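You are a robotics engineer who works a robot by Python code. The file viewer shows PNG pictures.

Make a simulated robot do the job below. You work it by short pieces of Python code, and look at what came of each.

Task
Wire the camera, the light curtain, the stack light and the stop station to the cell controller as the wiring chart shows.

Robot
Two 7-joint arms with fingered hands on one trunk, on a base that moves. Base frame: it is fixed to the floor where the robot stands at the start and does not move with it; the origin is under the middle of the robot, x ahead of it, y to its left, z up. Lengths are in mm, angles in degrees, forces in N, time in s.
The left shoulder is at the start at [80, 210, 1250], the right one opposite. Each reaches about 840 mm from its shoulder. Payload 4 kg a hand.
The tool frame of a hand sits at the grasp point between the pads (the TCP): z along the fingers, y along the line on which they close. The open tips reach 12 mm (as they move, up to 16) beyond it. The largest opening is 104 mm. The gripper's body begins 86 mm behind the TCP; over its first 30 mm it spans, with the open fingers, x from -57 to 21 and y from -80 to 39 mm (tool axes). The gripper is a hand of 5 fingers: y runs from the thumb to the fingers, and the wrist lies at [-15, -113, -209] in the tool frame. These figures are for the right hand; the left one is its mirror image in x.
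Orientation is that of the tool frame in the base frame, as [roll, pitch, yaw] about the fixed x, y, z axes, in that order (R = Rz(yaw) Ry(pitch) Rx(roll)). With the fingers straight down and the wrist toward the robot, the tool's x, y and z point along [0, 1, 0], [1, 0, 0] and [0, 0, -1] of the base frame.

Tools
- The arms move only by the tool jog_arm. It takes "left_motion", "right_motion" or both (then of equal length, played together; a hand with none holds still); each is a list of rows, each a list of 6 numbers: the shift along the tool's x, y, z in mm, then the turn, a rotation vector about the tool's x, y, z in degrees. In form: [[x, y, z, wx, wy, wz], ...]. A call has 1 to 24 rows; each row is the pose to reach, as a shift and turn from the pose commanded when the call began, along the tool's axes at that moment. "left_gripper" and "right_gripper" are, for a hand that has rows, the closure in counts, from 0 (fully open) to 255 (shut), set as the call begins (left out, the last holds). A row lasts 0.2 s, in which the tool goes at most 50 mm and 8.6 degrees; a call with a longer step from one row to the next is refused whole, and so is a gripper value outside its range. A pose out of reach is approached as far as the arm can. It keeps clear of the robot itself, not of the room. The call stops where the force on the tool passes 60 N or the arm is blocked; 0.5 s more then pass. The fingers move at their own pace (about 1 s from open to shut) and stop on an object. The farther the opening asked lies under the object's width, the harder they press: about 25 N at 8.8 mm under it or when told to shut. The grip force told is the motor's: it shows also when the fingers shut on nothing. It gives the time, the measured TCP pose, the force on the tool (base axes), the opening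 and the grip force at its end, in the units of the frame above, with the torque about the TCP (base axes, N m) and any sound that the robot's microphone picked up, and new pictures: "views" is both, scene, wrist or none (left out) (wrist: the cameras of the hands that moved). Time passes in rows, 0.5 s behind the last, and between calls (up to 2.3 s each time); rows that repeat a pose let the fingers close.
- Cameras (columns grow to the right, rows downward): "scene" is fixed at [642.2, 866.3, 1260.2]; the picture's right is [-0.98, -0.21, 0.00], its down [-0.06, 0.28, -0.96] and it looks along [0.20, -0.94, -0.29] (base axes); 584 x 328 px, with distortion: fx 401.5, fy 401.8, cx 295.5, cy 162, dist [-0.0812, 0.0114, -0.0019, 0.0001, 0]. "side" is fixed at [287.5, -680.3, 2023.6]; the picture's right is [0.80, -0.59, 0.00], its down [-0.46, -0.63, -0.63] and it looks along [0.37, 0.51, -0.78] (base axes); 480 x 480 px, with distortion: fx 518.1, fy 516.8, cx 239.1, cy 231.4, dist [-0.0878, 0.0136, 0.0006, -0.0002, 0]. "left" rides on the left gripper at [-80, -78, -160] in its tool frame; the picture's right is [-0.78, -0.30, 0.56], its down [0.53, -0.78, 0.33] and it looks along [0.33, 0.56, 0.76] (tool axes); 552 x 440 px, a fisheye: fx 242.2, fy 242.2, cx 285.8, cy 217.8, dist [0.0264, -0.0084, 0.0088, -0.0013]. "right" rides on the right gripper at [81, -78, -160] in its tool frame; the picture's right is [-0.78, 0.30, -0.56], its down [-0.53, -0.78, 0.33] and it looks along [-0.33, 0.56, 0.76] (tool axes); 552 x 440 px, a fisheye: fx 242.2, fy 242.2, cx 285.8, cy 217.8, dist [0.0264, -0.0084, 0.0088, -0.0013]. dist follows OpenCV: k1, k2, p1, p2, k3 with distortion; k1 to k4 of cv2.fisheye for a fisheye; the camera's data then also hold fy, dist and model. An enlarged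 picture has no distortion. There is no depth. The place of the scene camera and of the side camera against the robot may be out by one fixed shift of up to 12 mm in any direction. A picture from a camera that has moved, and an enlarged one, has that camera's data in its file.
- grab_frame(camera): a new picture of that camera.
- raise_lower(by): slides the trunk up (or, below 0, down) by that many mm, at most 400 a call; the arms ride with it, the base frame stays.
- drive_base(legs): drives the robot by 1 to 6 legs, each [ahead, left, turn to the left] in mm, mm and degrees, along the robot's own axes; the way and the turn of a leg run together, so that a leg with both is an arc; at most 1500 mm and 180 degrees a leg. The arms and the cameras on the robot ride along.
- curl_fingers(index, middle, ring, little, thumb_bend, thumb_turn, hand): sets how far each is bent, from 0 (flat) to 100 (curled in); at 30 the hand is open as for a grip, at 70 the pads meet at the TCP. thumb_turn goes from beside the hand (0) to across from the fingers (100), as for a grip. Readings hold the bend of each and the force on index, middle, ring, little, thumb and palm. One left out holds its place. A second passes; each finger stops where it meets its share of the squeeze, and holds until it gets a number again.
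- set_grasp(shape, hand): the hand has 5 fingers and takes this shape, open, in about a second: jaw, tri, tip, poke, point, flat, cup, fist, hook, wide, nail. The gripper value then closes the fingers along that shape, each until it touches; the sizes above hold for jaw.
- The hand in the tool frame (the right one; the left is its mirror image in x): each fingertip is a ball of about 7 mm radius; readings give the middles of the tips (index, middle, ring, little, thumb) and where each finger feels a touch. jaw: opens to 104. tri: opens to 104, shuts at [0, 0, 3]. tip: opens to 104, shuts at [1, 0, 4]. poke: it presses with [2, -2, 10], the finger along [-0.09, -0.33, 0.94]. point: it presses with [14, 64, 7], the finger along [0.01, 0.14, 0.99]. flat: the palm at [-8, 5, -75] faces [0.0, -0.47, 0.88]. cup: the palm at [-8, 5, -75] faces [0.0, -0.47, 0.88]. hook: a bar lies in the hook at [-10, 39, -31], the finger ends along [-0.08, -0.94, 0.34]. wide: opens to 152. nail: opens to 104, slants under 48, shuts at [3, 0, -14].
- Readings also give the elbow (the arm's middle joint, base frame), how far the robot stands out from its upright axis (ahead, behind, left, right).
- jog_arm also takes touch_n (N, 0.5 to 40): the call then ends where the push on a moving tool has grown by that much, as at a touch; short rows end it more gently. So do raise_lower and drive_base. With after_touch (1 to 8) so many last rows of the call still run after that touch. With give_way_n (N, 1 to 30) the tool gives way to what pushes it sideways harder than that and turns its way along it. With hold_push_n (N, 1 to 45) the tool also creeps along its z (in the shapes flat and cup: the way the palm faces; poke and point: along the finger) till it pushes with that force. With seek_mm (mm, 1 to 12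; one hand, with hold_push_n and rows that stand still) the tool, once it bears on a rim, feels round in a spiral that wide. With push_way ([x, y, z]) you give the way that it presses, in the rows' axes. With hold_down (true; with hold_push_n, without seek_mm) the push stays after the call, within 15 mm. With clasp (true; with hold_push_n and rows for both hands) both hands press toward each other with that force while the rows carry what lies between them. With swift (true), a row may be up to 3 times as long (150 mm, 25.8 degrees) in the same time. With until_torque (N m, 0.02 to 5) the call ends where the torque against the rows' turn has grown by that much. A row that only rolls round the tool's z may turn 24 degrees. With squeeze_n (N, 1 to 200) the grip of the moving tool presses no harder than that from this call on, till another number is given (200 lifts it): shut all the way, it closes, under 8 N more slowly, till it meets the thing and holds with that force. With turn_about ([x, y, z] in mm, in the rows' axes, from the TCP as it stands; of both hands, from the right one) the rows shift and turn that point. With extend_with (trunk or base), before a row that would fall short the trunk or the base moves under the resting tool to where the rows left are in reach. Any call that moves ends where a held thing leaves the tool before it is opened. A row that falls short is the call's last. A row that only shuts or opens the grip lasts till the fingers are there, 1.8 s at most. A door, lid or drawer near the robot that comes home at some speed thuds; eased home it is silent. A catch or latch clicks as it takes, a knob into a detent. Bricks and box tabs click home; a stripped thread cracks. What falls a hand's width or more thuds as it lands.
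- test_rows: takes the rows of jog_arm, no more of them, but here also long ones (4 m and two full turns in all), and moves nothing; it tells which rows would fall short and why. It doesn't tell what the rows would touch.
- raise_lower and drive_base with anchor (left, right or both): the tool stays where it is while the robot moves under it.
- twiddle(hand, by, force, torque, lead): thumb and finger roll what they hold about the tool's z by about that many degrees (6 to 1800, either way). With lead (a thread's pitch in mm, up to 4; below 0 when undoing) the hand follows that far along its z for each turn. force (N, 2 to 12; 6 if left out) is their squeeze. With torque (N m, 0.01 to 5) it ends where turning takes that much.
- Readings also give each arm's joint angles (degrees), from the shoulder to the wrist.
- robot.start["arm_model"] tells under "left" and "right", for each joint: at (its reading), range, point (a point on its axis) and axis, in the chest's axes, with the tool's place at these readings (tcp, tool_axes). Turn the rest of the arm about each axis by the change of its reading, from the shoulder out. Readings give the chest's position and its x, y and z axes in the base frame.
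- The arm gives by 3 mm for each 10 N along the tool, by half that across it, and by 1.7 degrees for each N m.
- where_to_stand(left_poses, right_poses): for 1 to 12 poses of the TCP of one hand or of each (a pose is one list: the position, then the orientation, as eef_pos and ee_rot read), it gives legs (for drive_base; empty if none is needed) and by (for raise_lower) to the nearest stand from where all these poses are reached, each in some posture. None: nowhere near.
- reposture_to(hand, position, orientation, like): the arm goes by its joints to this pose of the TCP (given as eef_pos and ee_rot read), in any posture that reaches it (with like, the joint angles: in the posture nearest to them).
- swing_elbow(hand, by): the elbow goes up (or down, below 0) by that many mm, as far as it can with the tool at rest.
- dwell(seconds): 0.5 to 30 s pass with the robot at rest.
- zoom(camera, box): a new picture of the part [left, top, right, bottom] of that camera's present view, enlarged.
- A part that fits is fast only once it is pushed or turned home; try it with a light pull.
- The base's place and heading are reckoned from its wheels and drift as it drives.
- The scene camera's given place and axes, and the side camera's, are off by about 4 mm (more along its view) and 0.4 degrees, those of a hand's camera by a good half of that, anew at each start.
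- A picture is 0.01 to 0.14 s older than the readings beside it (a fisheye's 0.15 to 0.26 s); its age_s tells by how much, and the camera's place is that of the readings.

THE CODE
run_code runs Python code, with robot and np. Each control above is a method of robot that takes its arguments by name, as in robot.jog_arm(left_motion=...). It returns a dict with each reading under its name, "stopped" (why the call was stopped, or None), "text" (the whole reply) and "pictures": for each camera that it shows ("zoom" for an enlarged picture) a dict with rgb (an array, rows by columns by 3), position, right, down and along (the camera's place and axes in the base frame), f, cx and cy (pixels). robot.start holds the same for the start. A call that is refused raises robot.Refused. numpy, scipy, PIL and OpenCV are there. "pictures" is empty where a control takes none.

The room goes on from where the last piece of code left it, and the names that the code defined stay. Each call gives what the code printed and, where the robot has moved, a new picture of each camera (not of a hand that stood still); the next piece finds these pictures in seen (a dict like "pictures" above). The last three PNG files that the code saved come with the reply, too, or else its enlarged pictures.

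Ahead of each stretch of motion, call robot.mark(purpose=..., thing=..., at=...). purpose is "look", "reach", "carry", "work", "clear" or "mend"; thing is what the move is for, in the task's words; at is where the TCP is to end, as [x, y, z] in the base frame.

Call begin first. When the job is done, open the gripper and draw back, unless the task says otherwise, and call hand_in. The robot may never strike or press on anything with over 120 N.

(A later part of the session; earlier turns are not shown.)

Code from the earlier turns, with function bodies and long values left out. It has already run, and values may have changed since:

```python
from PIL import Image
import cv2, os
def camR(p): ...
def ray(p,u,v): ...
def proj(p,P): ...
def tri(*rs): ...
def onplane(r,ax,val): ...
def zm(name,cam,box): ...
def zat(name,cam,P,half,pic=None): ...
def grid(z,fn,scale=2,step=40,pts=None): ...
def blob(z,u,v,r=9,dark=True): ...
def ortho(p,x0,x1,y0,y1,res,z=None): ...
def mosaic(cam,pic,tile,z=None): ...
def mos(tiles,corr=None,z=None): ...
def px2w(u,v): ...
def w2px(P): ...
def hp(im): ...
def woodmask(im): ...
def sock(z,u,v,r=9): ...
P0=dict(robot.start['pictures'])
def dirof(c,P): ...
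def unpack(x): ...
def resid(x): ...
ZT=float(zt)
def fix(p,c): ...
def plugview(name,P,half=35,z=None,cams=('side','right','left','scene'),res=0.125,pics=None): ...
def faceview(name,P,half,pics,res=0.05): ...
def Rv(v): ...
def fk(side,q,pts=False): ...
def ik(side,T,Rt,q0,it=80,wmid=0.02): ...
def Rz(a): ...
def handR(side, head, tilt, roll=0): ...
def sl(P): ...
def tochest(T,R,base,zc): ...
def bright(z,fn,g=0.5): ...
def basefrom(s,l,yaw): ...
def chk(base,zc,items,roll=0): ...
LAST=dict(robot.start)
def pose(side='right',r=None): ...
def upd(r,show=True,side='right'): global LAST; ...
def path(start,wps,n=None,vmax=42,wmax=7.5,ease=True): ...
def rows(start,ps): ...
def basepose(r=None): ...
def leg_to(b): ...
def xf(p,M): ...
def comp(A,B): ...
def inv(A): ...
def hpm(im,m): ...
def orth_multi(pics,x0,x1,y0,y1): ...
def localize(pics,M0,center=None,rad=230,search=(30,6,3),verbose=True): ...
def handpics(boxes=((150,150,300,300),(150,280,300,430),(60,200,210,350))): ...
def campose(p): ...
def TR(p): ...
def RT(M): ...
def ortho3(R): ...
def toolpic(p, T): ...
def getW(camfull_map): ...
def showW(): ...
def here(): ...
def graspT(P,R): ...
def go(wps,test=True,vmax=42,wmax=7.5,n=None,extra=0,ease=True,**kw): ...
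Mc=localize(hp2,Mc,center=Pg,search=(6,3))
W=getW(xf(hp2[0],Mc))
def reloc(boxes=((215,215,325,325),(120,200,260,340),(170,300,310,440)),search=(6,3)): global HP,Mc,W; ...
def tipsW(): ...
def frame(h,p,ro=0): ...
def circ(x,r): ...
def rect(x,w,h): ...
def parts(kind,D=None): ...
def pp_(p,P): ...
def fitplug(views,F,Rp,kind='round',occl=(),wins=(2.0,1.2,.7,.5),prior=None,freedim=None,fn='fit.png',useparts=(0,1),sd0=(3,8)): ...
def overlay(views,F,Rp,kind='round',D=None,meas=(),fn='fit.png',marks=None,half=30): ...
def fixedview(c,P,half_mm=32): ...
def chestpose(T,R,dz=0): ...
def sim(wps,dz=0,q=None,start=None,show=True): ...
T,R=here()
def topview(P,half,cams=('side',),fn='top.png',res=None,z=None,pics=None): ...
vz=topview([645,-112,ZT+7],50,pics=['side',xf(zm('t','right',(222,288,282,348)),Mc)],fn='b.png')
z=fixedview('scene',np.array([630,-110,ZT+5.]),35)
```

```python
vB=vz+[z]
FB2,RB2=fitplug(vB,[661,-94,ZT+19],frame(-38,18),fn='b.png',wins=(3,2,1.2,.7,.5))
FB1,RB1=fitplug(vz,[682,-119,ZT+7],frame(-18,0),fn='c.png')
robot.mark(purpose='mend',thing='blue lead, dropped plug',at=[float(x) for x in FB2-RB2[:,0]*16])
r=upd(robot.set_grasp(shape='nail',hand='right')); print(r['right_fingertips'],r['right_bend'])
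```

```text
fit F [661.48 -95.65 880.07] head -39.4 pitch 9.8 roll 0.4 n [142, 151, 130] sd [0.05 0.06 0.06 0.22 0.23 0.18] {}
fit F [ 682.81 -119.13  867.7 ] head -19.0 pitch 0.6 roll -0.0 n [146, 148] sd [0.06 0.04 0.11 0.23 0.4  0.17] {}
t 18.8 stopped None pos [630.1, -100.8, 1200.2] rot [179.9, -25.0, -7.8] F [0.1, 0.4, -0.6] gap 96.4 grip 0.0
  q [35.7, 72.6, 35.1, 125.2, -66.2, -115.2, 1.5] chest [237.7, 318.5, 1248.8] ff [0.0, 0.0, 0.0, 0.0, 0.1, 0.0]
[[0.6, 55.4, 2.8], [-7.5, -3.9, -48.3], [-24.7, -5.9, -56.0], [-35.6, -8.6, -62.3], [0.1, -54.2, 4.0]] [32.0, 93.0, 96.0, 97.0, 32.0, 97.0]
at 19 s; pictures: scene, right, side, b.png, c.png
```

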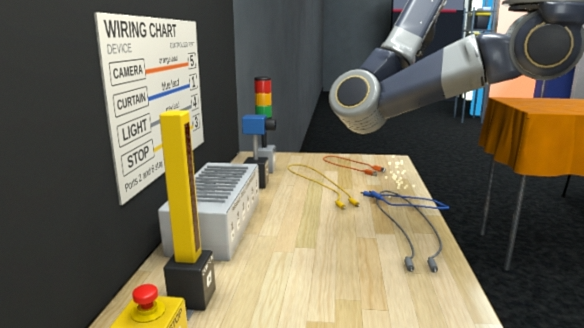

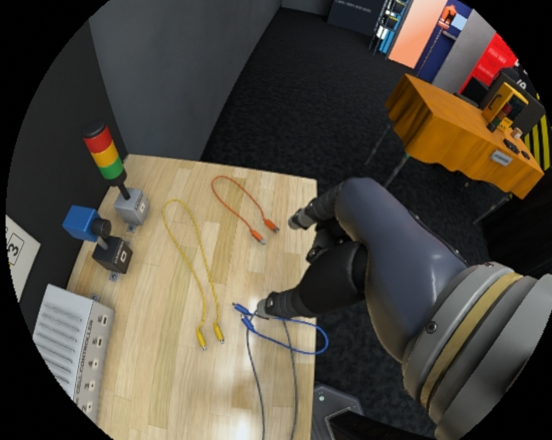

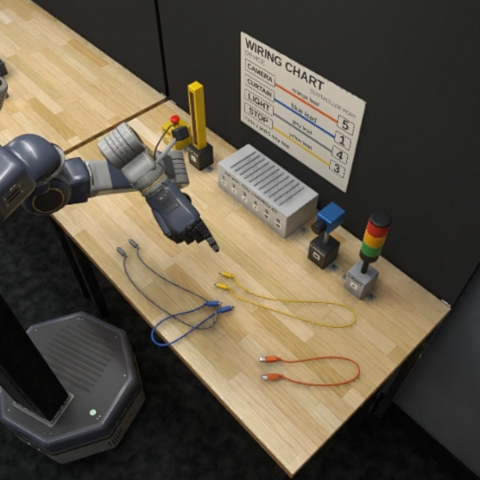

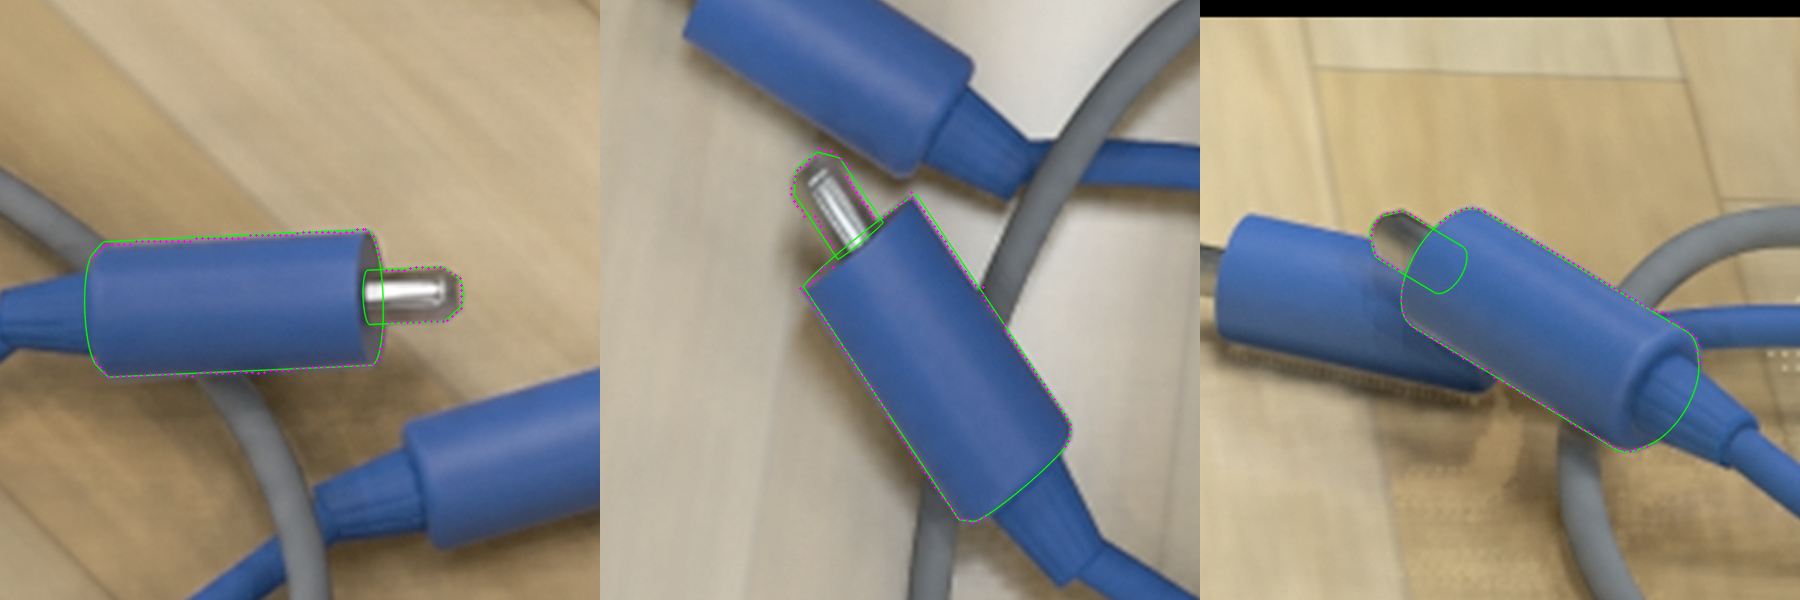

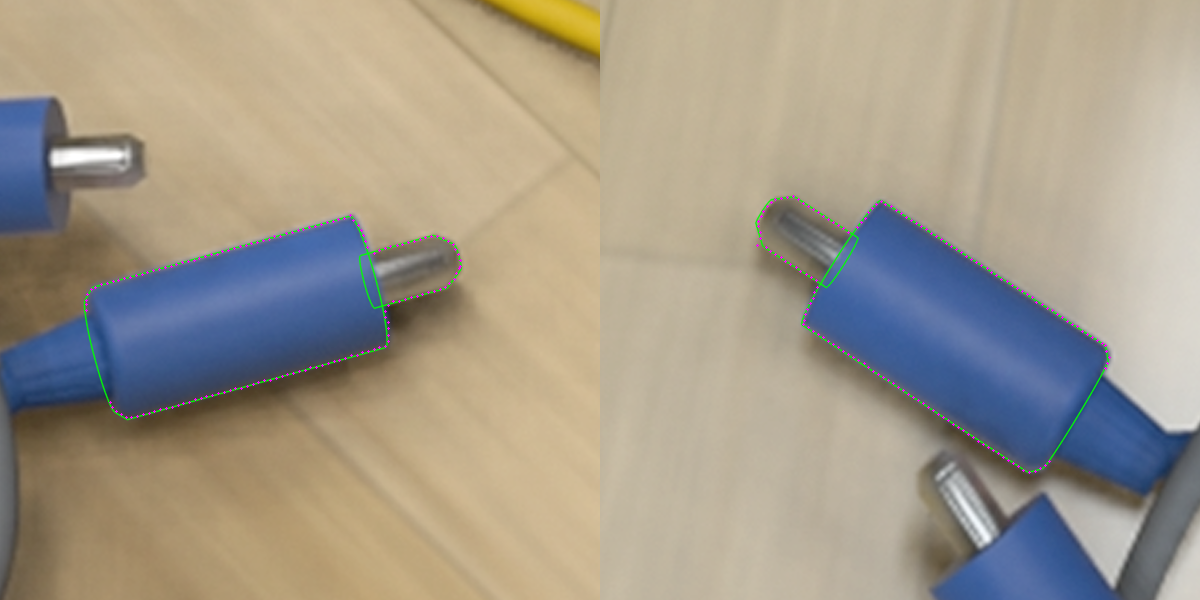

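```python
Rg=handR('right',-39.4,18,0); Pg=FB2-RB2[:,0]*16; print(Pg)
go([(Pg+[0,0,38],Rg)],right_gripper=192)
print(LAST['right_fingertips'],LAST['right_bend'])
reloc(); ft=tipsW(); grid(xf(HP[1],Mc),'a.png',pts=ft)
z=fixedview('scene',ft.mean(0)+[0,0,0],40); grid(z,'b.png',pts=ft)
```

```text
[649.29 -85.65 877.35]
t 21.3 stopped None pos [645.2, -87.6, 915.9] rot [-179.8, -18.2, -39.7] F [-0.7, -0.2, -0.8] gap 25.5 grip 0.0
  q [-12.4, 27.2, 81.3, 110.1, -61.3, -86.3, 78.4] chest [237.2, 319.8, 1251.0] ff [0.0, 0.0, 0.0, 0.0, 0.0, 0.0]
  > right joints allow a turn about the tool's z of: [170.0, -320.0]
  rows 8 err [ 0.4 -0.6 -0. ] [ 0.2 -0.2  0. ]
[[2.4, 19.8, -13.2], [-7.9, -3.5, -47.2], [-24.7, -7.0, -55.1], [-35.9, -7.3, -60.3], [1.8, -21.2, -15.5]] [71.0, 93.0, 95.0, 96.0, 50.0, 100.0]
loc n=114 med=0.33 shift [ 6.7  -0.77  4.37] rot [0.2, -0.01, 0.21] sd [0.19, 0.14, 0.05, 0.03, 0.04, 0.01]
W: tcp shift [2.99 1.06 0.19] rot [0.07 0.02 0.17]
pinch [649.13 -87.3  913.33] above bench 51.997061896499304
at 21 s; pictures: scene, right, side, a.png, b.png
```

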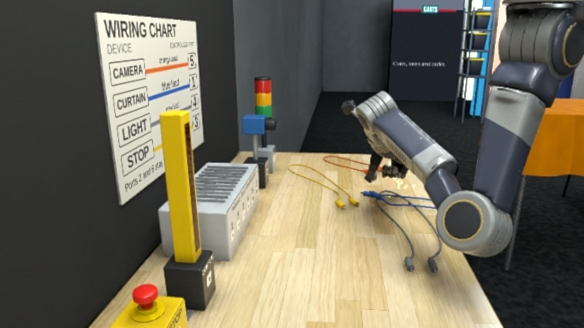

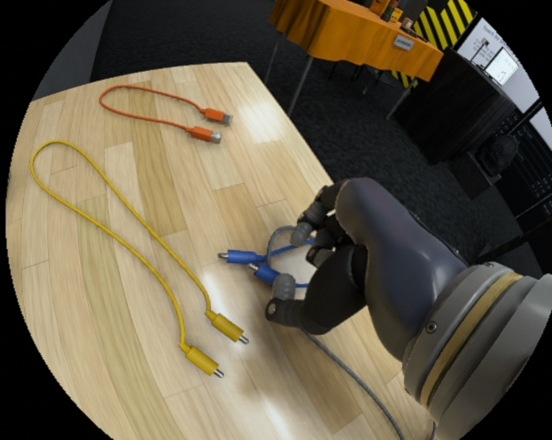

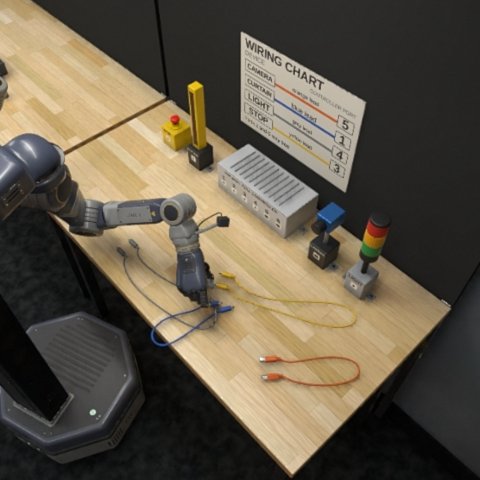

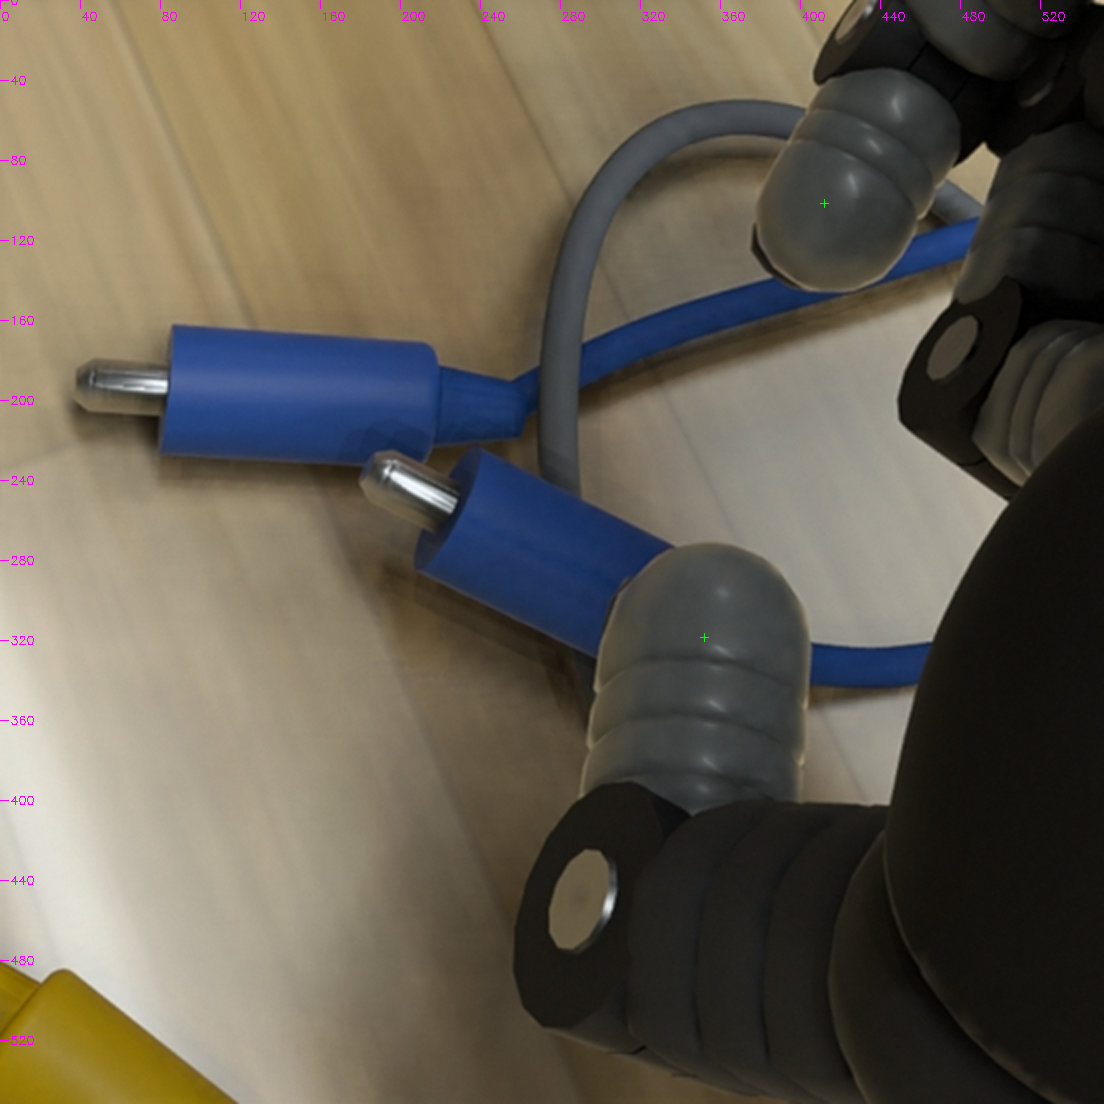

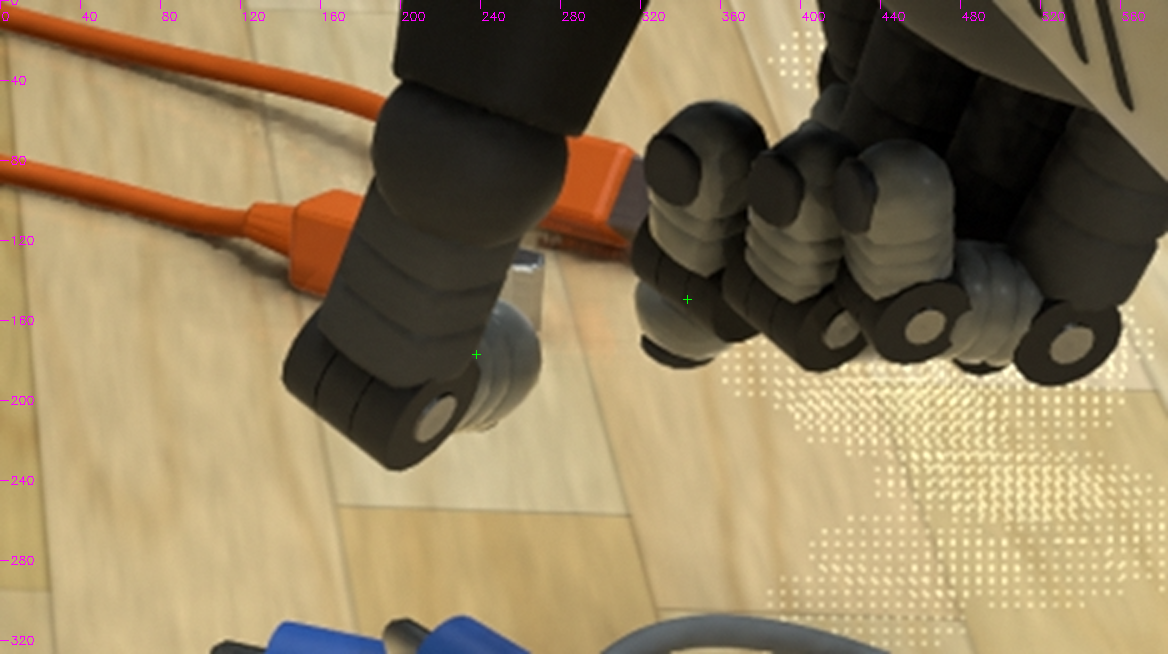

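```python
T,R=here(); 
def toolray(z,u,v):
    o,d=ray(z,u,v); return R.T@(o-T),R.T@d
for nm,(u,v),xx in (('little PIP hub',(535,171),-52),('little PIP low',(525,192),-45),('ring PIP low',(490,186),-29),('little DIP hub',(462,163),-47),('ring DIP low',(410,185),-33),('thumb IP hub',(217,209),-7),('thumb IP low',(199,234),-7),('idx nail',(340,183),2)):
    print(nm,onplane(toolray(z,u,v),0,xx))
print('thumb hub (hand cam)',onplane(toolray(xf(HP[1],Mc),291,450),0,11))
print(LAST['right_elbow'])
z2=fixedview('side',ft.mean(0),60); grid(z2,'c.png',pts=ft)
```

```text
little PIP hub [-52.    14.39 -43.89]
little PIP low [-45.    26.3  -30.08]
ring PIP low [-29.    38.01 -18.25]
little DIP hub [-47.    -9.38 -48.8 ]
ring DIP low [-33.    -3.86 -31.81]
thumb IP hub [ -7.   -38.16 -16.14]
thumb IP low [ -7.   -41.79  -9.71]
idx nail [ 2.   23.28 -2.27]
thumb hub (hand cam) [ 11.   -45.6  -27.21]
[493.2, 269.5, 982.6]
at 21 s; pictures: c.png
```

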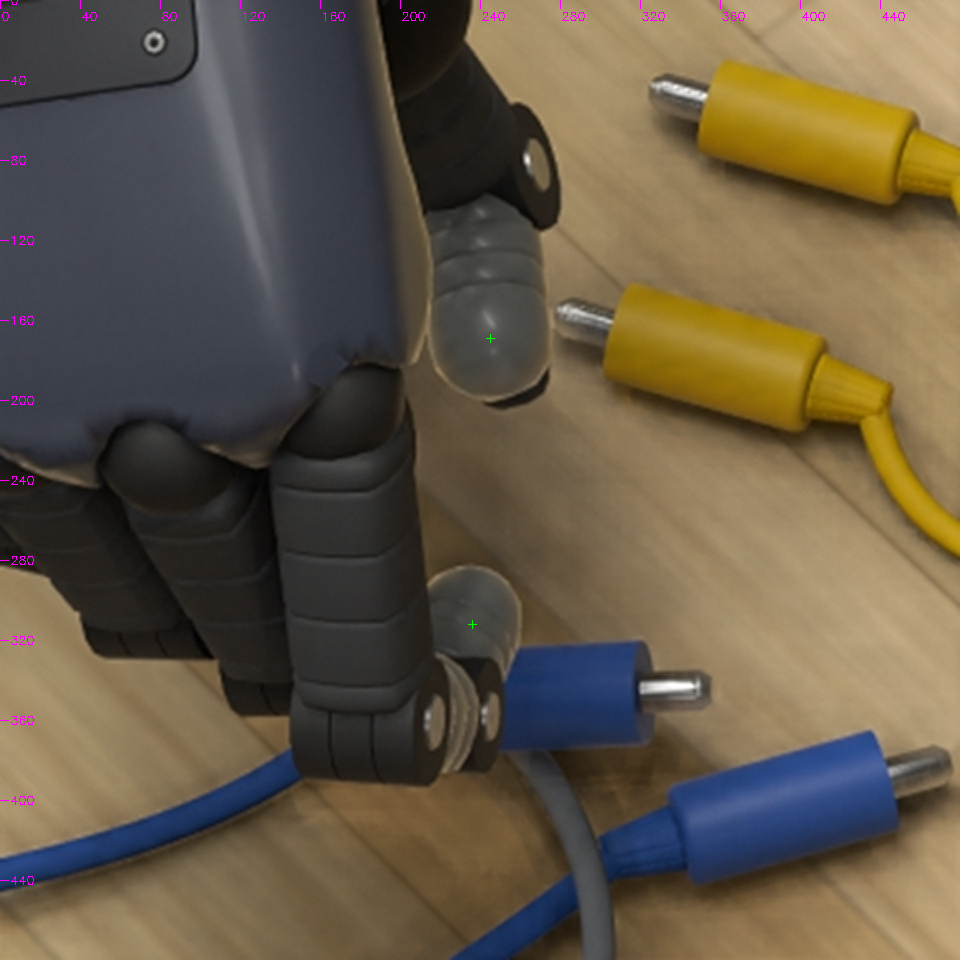

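```python
PIN=np.array([2.6,-0.6,-14.2])
Rg=handR('right',-39.4,19,0); Pg=FB2-RB2[:,0]*16
go([(graspT(Pg+[0,0,1.0],Rg),Rg)],vmax=16)
reloc(); ft=tipsW(); print(ft,Pg)
z=fixedview('scene',Pg,35); z2=fixedview('side',Pg,35)
overlay([xf(HP[1],Mc),z,z2],FB2,RB2,fn='a.png',marks=ft,half=35)
```

```text
t 23.2 stopped None pos [647.2, -87.7, 862.2] rot [179.8, -18.7, -39.6] F [-0.3, -0.9, 0.1] gap 25.5 grip 0.1
  q [-20.1, 21.6, 88.7, 103.4, -57.3, -81.6, 88.2] chest [237.2, 319.8, 1251.0] ff [0.0, 0.1, 0.0, 0.0, 0.1, 0.0]
  > right joints allow a turn about the tool's z of: [190.0, -60.0]
  rows 4 err [-0.4  0.9 -1.7] [ 0.1  0.4 -0.1]
loc n=72 med=0.26 shift [ 5.75 -1.33  4.8 ] rot [0.19, -0.17, 0.05] sd [0.15, 0.2, 0.11, 0.04, 0.03, 0.02]
W: tcp shift [4.07 0.34 2.23] rot [0.07 0.05 0.15]
pinch [650.08 -85.55 878.72] above bench 17.38521804441268
[[ 637.2  -101.38  877.77]
 [ 662.28  -68.91  879.63]] [649.29 -85.65 877.35]
at 23 s; pictures: scene, right, side, a.png
```

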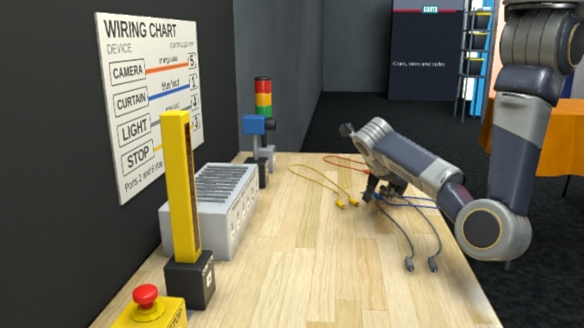

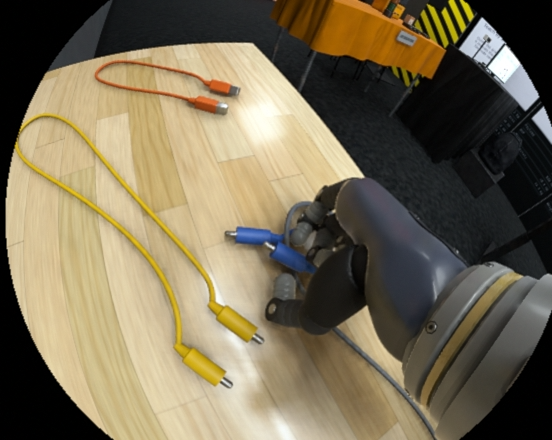

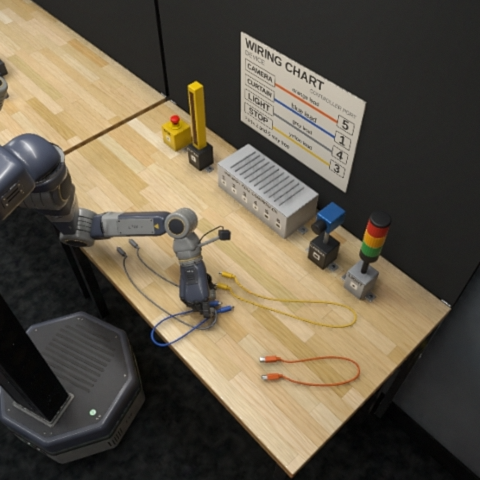

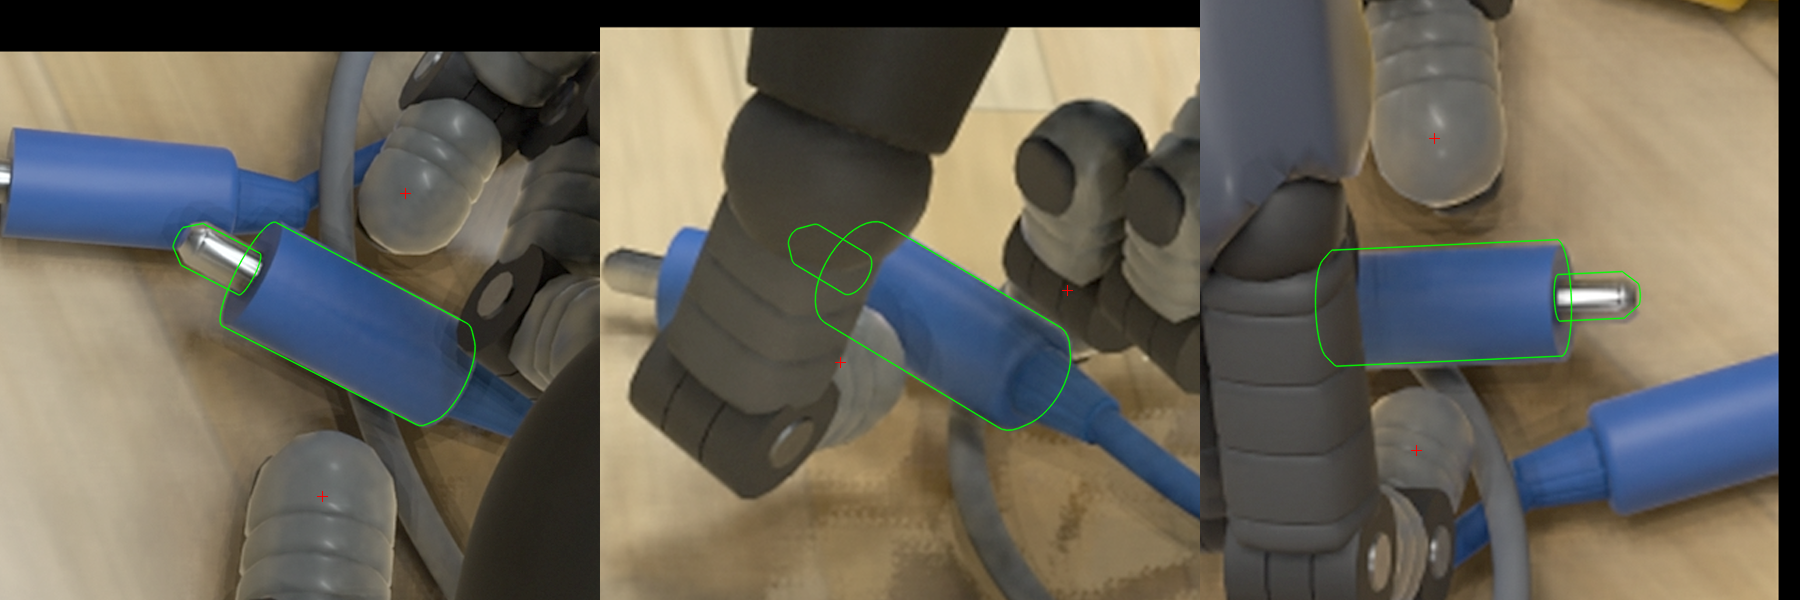

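```python
T,R=here()
go([(T,R)],n=1,extra=3,right_gripper=255,squeeze_n=10)
print(LAST['right_fingertips'])
def occl():
    T,R=here(); ft=np.array(LAST['right_fingertips'])
    if LAST['right_shape']=='nail':
        L=[(ft[0],ft[0]+[0,14,-12],7.8),(ft[4],ft[4]+[0,-20,-4],8.8)]
    else: L=[(ft[0],ft[0]+[0,3,-20],7.8),(ft[4],ft[4]+[0,-3,-20],9.5)]
    return [(T+R@a,T+R@b,r) for a,b,r in L]
def inhand(F,Rp):
    T,R=here(); ft=np.array(LAST['right_fingertips']); f=R.T@(F-T); Rt=R.T@Rp; m=(ft[0]+ft[4])/2; a=Rt[:,0]
    d=m-f; al=d@a; off=f+a*al-m
    print('in hand: F',f.round(1),'axis tilt %.1f yaw %.1f'%(np.degrees(np.arcsin(a[2])),np.degrees(np.arctan2(a[1],a[0]))),'grip behind front %.1f'%-al,'axis off tips',off.round(1))
    return f,Rt
def measure(F,Rp,cams=('scene','side'),kind='round',loc=True,fn='fit.png',**kw):
    global VW
    if loc: reloc(((235,215,325,305),(120,200,260,340),(170,300,310,440)))
    VW=[xf(HP[1],Mc)]+[fixedview(c,F-Rp[:,0]*7) for c in cams]
    F,Rp=fitplug(VW,F,Rp,kind=kind,occl=occl(),fn=fn,**kw)
    global GH; GH=inhand(F,Rp); return F,Rp
def held():
    T,R=here(); return T+R@GH[0],R@GH[1]
F,Rp=measure(FB2,RB2,cams=('side',),fn='a.png')
```

```text
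t 25.1 stopped None pos [647.2, -87.7, 862.3] rot [179.8, -18.7, -39.6] F [-0.8, -1.1, 0.5] gap 5.8 grip 10.3
  q [-20.2, 21.6, 88.7, 103.4, -57.3, -81.6, 88.2] chest [237.2, 319.8, 1251.1] ff [9.8, 0.0, 0.1, 0.0, 9.9, 0.0]
  > right joints allow a turn about the tool's z of: [190.0, -60.0]
  rows 4 err [ 0.  -0.   0.1] [0. 0. 0.]
[[4.2, 8.8, -13.5], [-7.7, -2.3, -54.7], [-25.4, -7.2, -62.3], [-35.9, -7.8, -67.5], [4.0, -13.5, -14.9]]
loc n=74 med=0.27 shift [ 6.03 -1.5   3.87] rot [0.24, -0.18, 0.07] sd [0.15, 0.18, 0.09, 0.04, 0.03, 0.02]
W: tcp shift [4.26 0.31 1.18] rot [0.09 0.05 0.18]
pinch [650.27 -85.58 877.77] above bench 16.43394705971741
fit F [662.54 -94.9  881.08] head -38.9 pitch 11.7 roll 0.3 n [83, 79] sd [0.1  0.1  0.13 0.38 0.46 0.34] {}
in hand: F [ 18.2  -1.2 -12.4] axis tilt 6.9 yaw -0.5 grip behind front 14.2 axis off tips [0.  1.3 0. ]
at 25 s; pictures: scene, right, side, a.png
```

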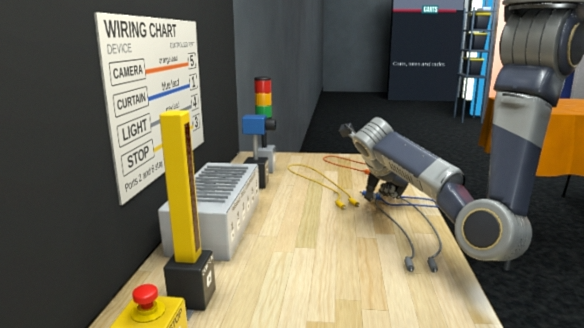

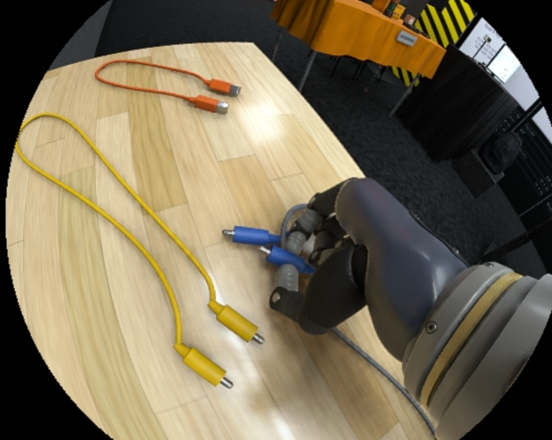

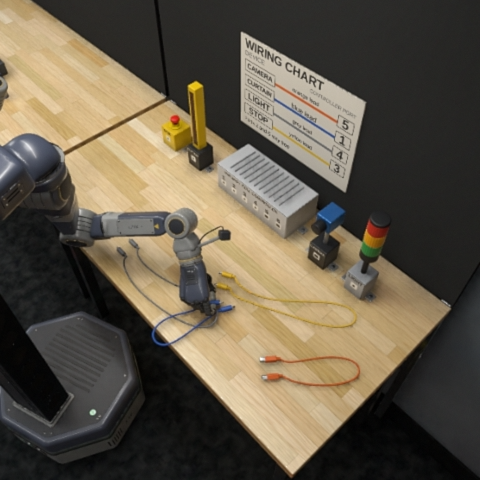

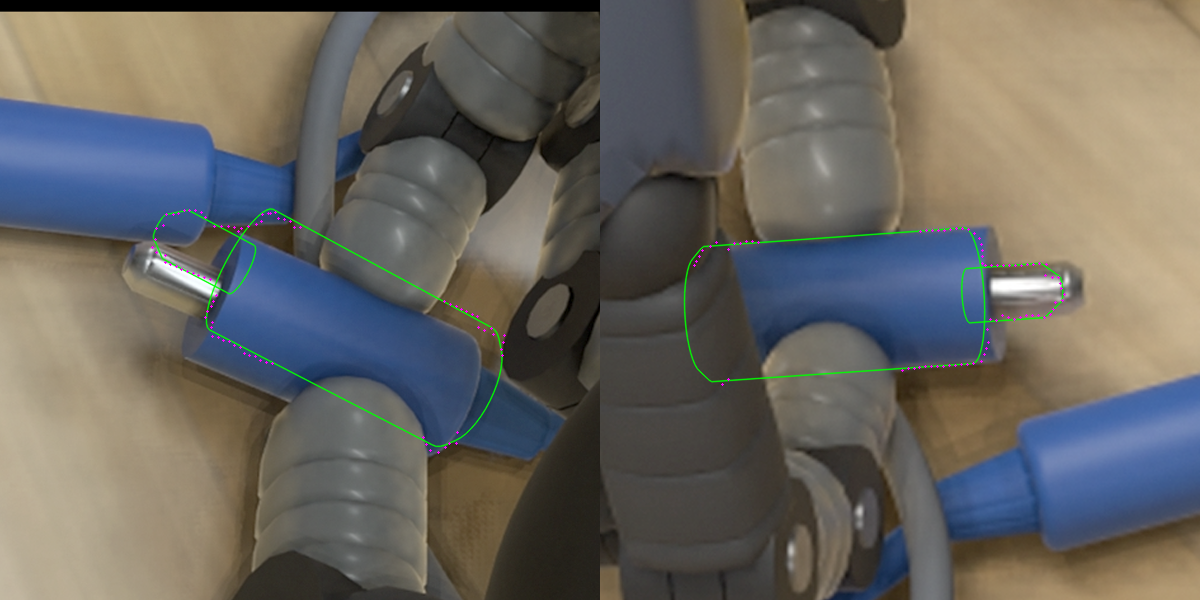

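```python
def clicktip(F,Rp,clicks,views=None,half=30,l=9.4):
    views=views or VW; rs=[]
    for i,(x,y) in clicks.items():
        v=views[i]; sc_=v['f']/((F-v['position'])@v['along']); c=pp_(v,(F-Rp[:,0]*7)[None])[0]; k=300/(half*sc_)
        rs.append(ray(v,c[0]+(x-600*i-300)/k,c[1]+(y-300)/k))
    if len(rs)>1: P,e=tri(*rs); print('tip',P,e)
    else:
        o,d=rs[0]; P=o+d*((F+Rp[:,0]*l-o)@d)
    return P-Rp[:,0]*l
F=clicktip(F,Rp,{0:(130,259),1:(1080,288)})
F,Rp=fitplug(VW,F,Rp,occl=occl(),fn='a.png'); GH=inhand(F,Rp)
```

```text
tip [672.57 -99.59 878.96] [0.2 0.2]
fit F [665.24 -94.18 877.71] head -36.3 pitch 6.5 roll -0.1 n [91, 90] sd [0.07 0.06 0.09 0.33 0.4  0.27] {}
in hand: F [18.7 -3.5 -8.7] axis tilt 12.1 yaw -3.2 grip behind front 15.5 axis off tips [-0.5 -0.3  2.2]
at 25 s; pictures: a.png
```

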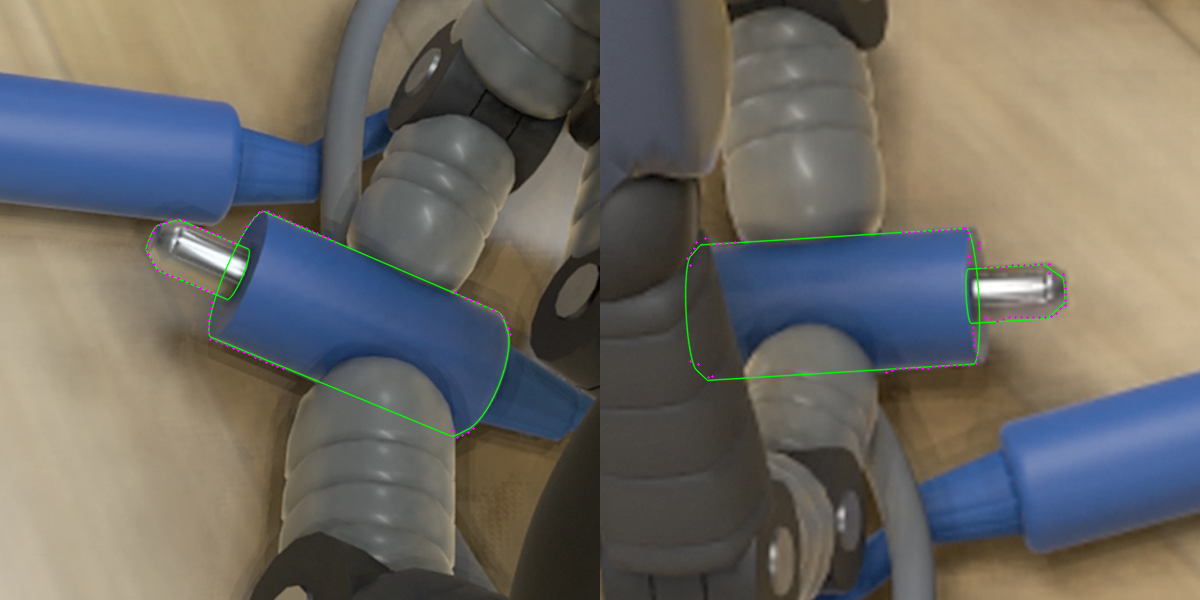

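```python
robot.mark(purpose='carry',thing='blue lead, first plug to port 1',at=[890,228,901])
T,R=here()
go([(T+[-2,2,30],R),(T+[-20,15,120],handR('right',-25,19,0))],vmax=28)
print(LAST['right_fingertips'])
F,Rp=measure(*held(),cams=('side',),fn='a.png')
```

```text
t 26.6 stopped None pos [625.5, -72.5, 982.7] rot [179.7, -19.3, -24.7] F [0.9, 0.7, -0.1] gap 5.8 grip 10.4
  q [-12.4, 25.2, 78.1, 127.0, -53.1, -91.5, 55.6] chest [237.1, 319.8, 1251.0] ff [9.6, 0.1, 0.1, 0.0, 9.7, 0.0]
  > right joints allow a turn about the tool's z of: [190.0, -240.0]
  rows 5 err [-1.6 -0.1  0.4] [-0.3 -0.1  0.4]
[[4.2, 8.8, -13.5], [-7.6, -1.8, -59.5], [-25.7, -4.0, -66.0], [-37.4, -4.4, -69.9], [4.0, -13.5, -14.9]]
loc n=132 med=0.42 shift [10.72  1.07  1.82] rot [-0.02, 0.35, -0.3] sd [0.31, 0.28, 0.12, 0.04, 0.06, 0.01]
W: tcp shift [ 6.41  1.74 -1.18] rot [-0.12  0.5  -0.22]
pinch [630.29 -69.17 995.79] above bench 134.4575538825444
fit F [645.37 -74.43 998.65] head -22.8 pitch 11.7 roll 0.1 n [79, 89] sd [0.09 0.07 0.11 0.29 0.54 0.34] {}
in hand: F [ 18.6  -2.2 -11.8] axis tilt 7.1 yaw -2.0 grip behind front 14.6 axis off tips [-0.1  0.7  0.6]
at 27 s; pictures: scene, right, side, a.png
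```

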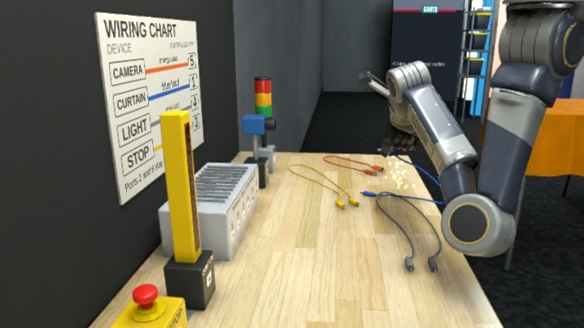

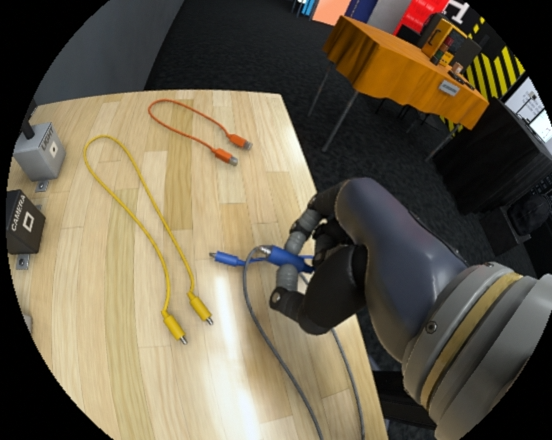

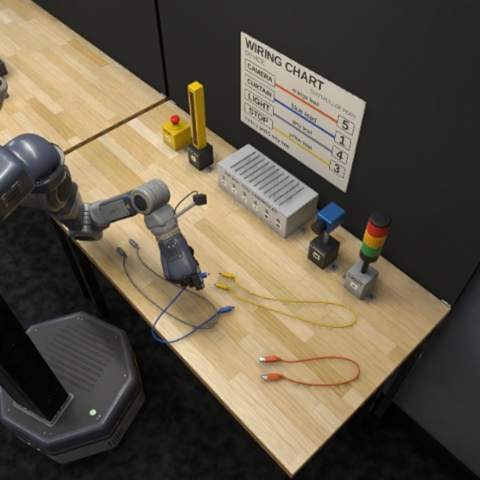

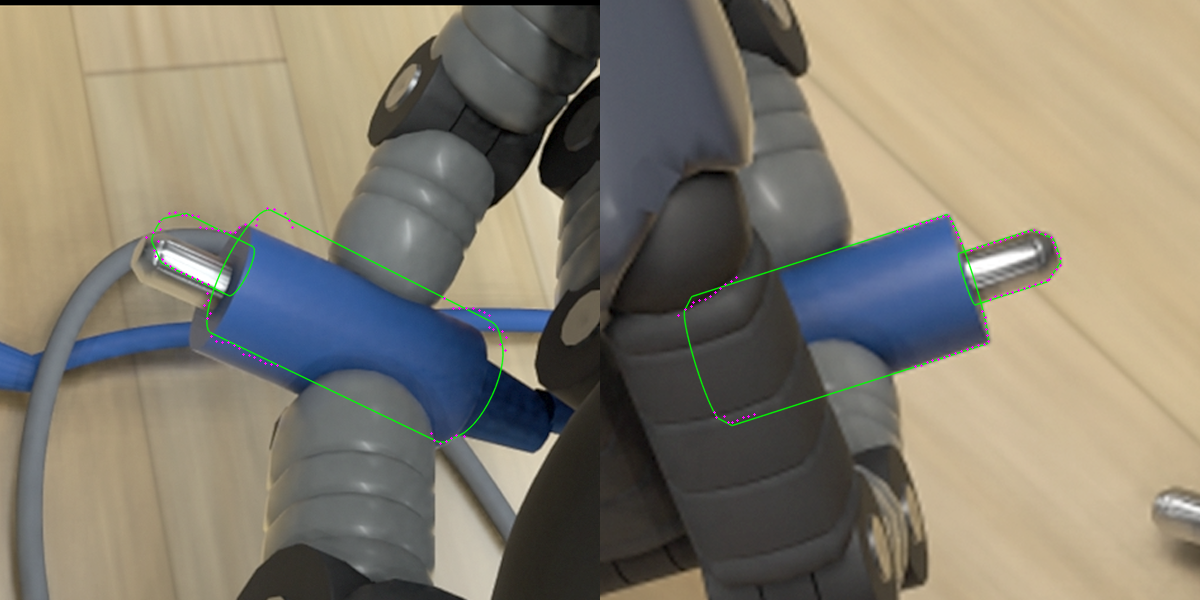

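```python
GH=(np.array([18.7,-3.5,-8.7]),GH[1])
def measure(cams=('scene','side'),kind='round',loc=True,fn='fit.png',init=None,**kw):
    global VW,GH
    if loc: reloc(((235,215,325,305),(120,200,260,340),(170,300,310,440)))
    F,Rp=init or held()
    VW=[xf(HP[1],Mc)]+[fixedview(c,F-Rp[:,0]*7) for c in cams]
    F,Rp=fitplug(VW,F,Rp,kind=kind,occl=occl(),fn=fn,**kw)
    GH=inhand(F,Rp); return F,Rp
F,Rp=measure(cams=('side',),loc=False,fn='a.png')
print(LAST['right_elbow'])
```

```text
fit F [646.39 -73.22 996.46] head -20.8 pitch 9.9 roll -0.3 n [85, 90] sd [0.09 0.06 0.09 0.27 0.51 0.32] {}
in hand: F [18.2 -3.7 -9.6] axis tilt 8.9 yaw -4.1 grip behind front 14.7 axis off tips [-0.4 -0.3  2.3]
[486.0, 264.7, 978.8]
at 27 s; pictures: a.png
```

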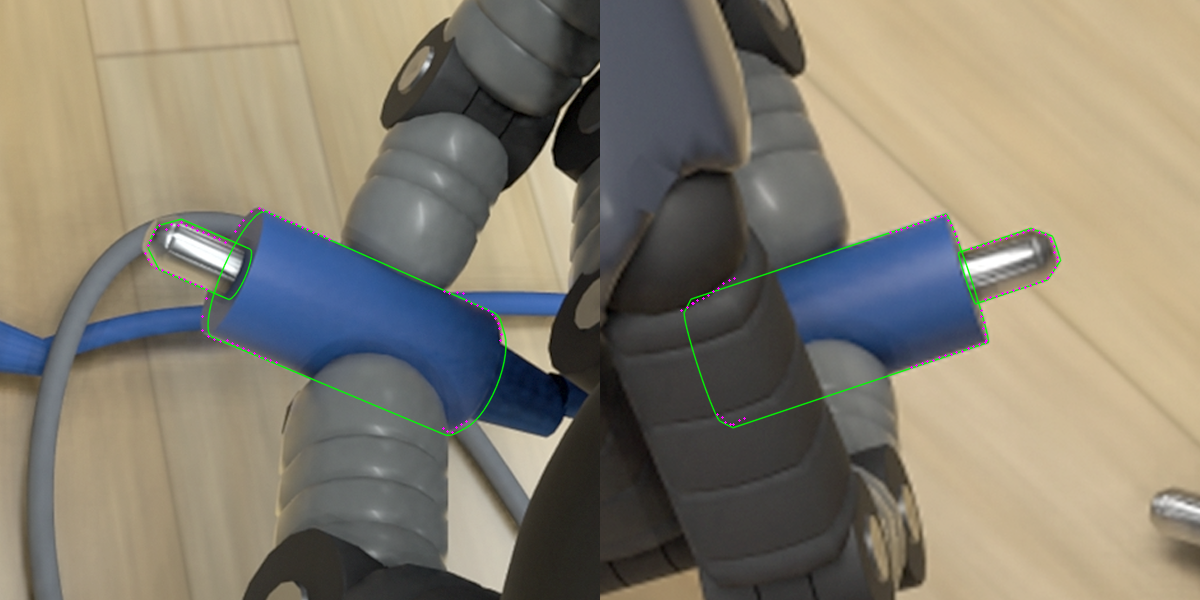

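```python
r=upd(robot.raise_lower(by=200)); print(r['right_fingertips'])
zm('a','scene',[310,60,490,240]); zm('b','side',[150,230,290,370])
```

```text
t 29.6 stopped None pos [626.2, -70.3, 1182.2] rot [179.6, -19.1, -24.7] F [-0.8, -0.1, -0.8] gap 5.8 grip 9.8
  q [-12.4, 25.1, 77.8, 127.0, -53.3, -91.8, 55.9] chest [238.3, 319.9, 1449.3] ff [9.5, 0.0, 0.0, 0.1, 9.7, 0.1]
[[4.2, 8.8, -13.5], [-7.6, -1.8, -59.5], [-25.7, -4.0, -66.0], [-37.4, -4.4, -69.9], [4.0, -13.5, -14.9]]
at 30 s; pictures: scene, right, left, side, 209_zoom.png, 210_zoom.png
```

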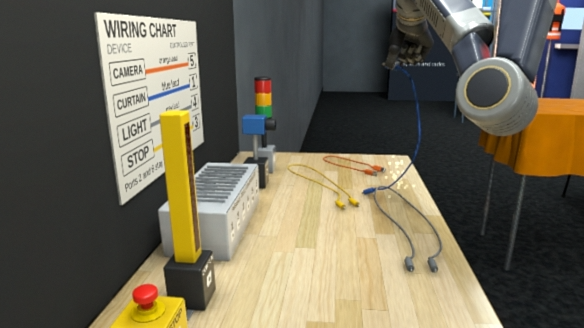

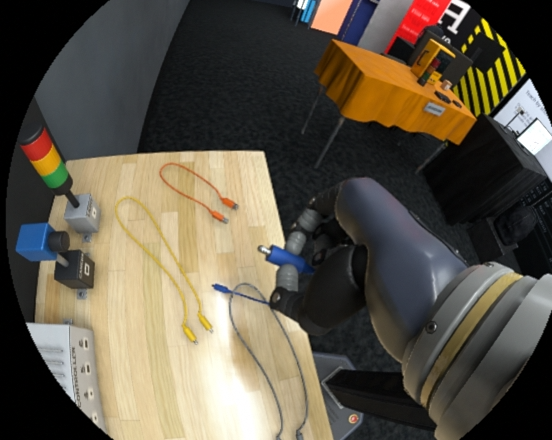

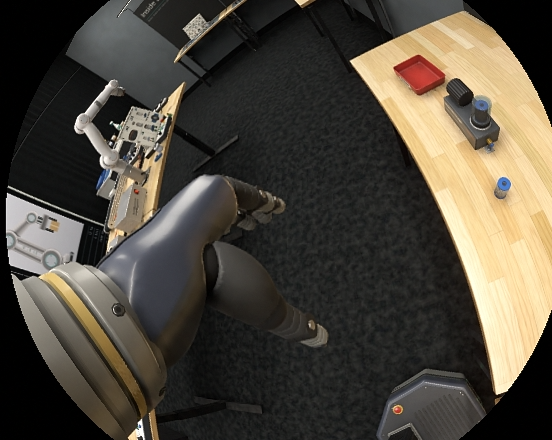

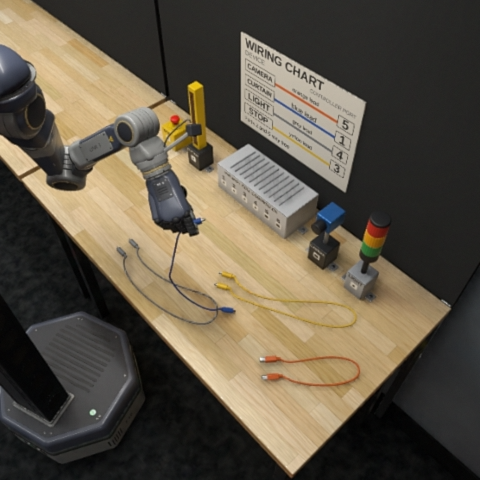

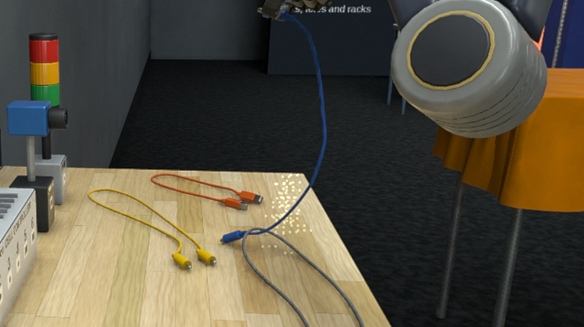

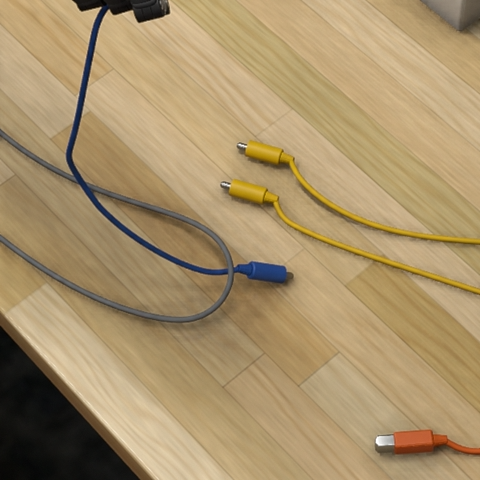

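```python
T,R=here()
go([(np.array([620,20,1275.]),handR('right',-25,19,0))],vmax=25)
print(LAST['right_fingertips'])
zm('a','scene',[310,60,490,240]); zm('b','side',[130,200,290,360])
```

```text
t 31.3 stopped None pos [607.4, 17.2, 1275.2] rot [-179.5, -19.8, -25.2] F [-0.7, -1.0, -1.1] gap 5.8 grip 9.7
  q [-21.8, 47.8, 60.1, 138.5, -88.2, -99.0, 44.3] chest [238.2, 320.4, 1449.7] ff [9.5, 0.0, 0.0, 0.1, 9.6, 0.0]
  > right joints allow a turn about the tool's z of: [160.0, -10.0]
  rows 6 err [-3.3 -0.4 -1. ] [-0.  -0.4 -0.3]
[[4.2, 8.8, -13.5], [-7.6, -1.8, -59.5], [-25.7, -4.0, -66.0], [-37.4, -4.4, -69.9], [4.0, -13.5, -14.9]]
at 31 s; pictures: scene, right, side, 214_zoom.png, 215_zoom.png
```

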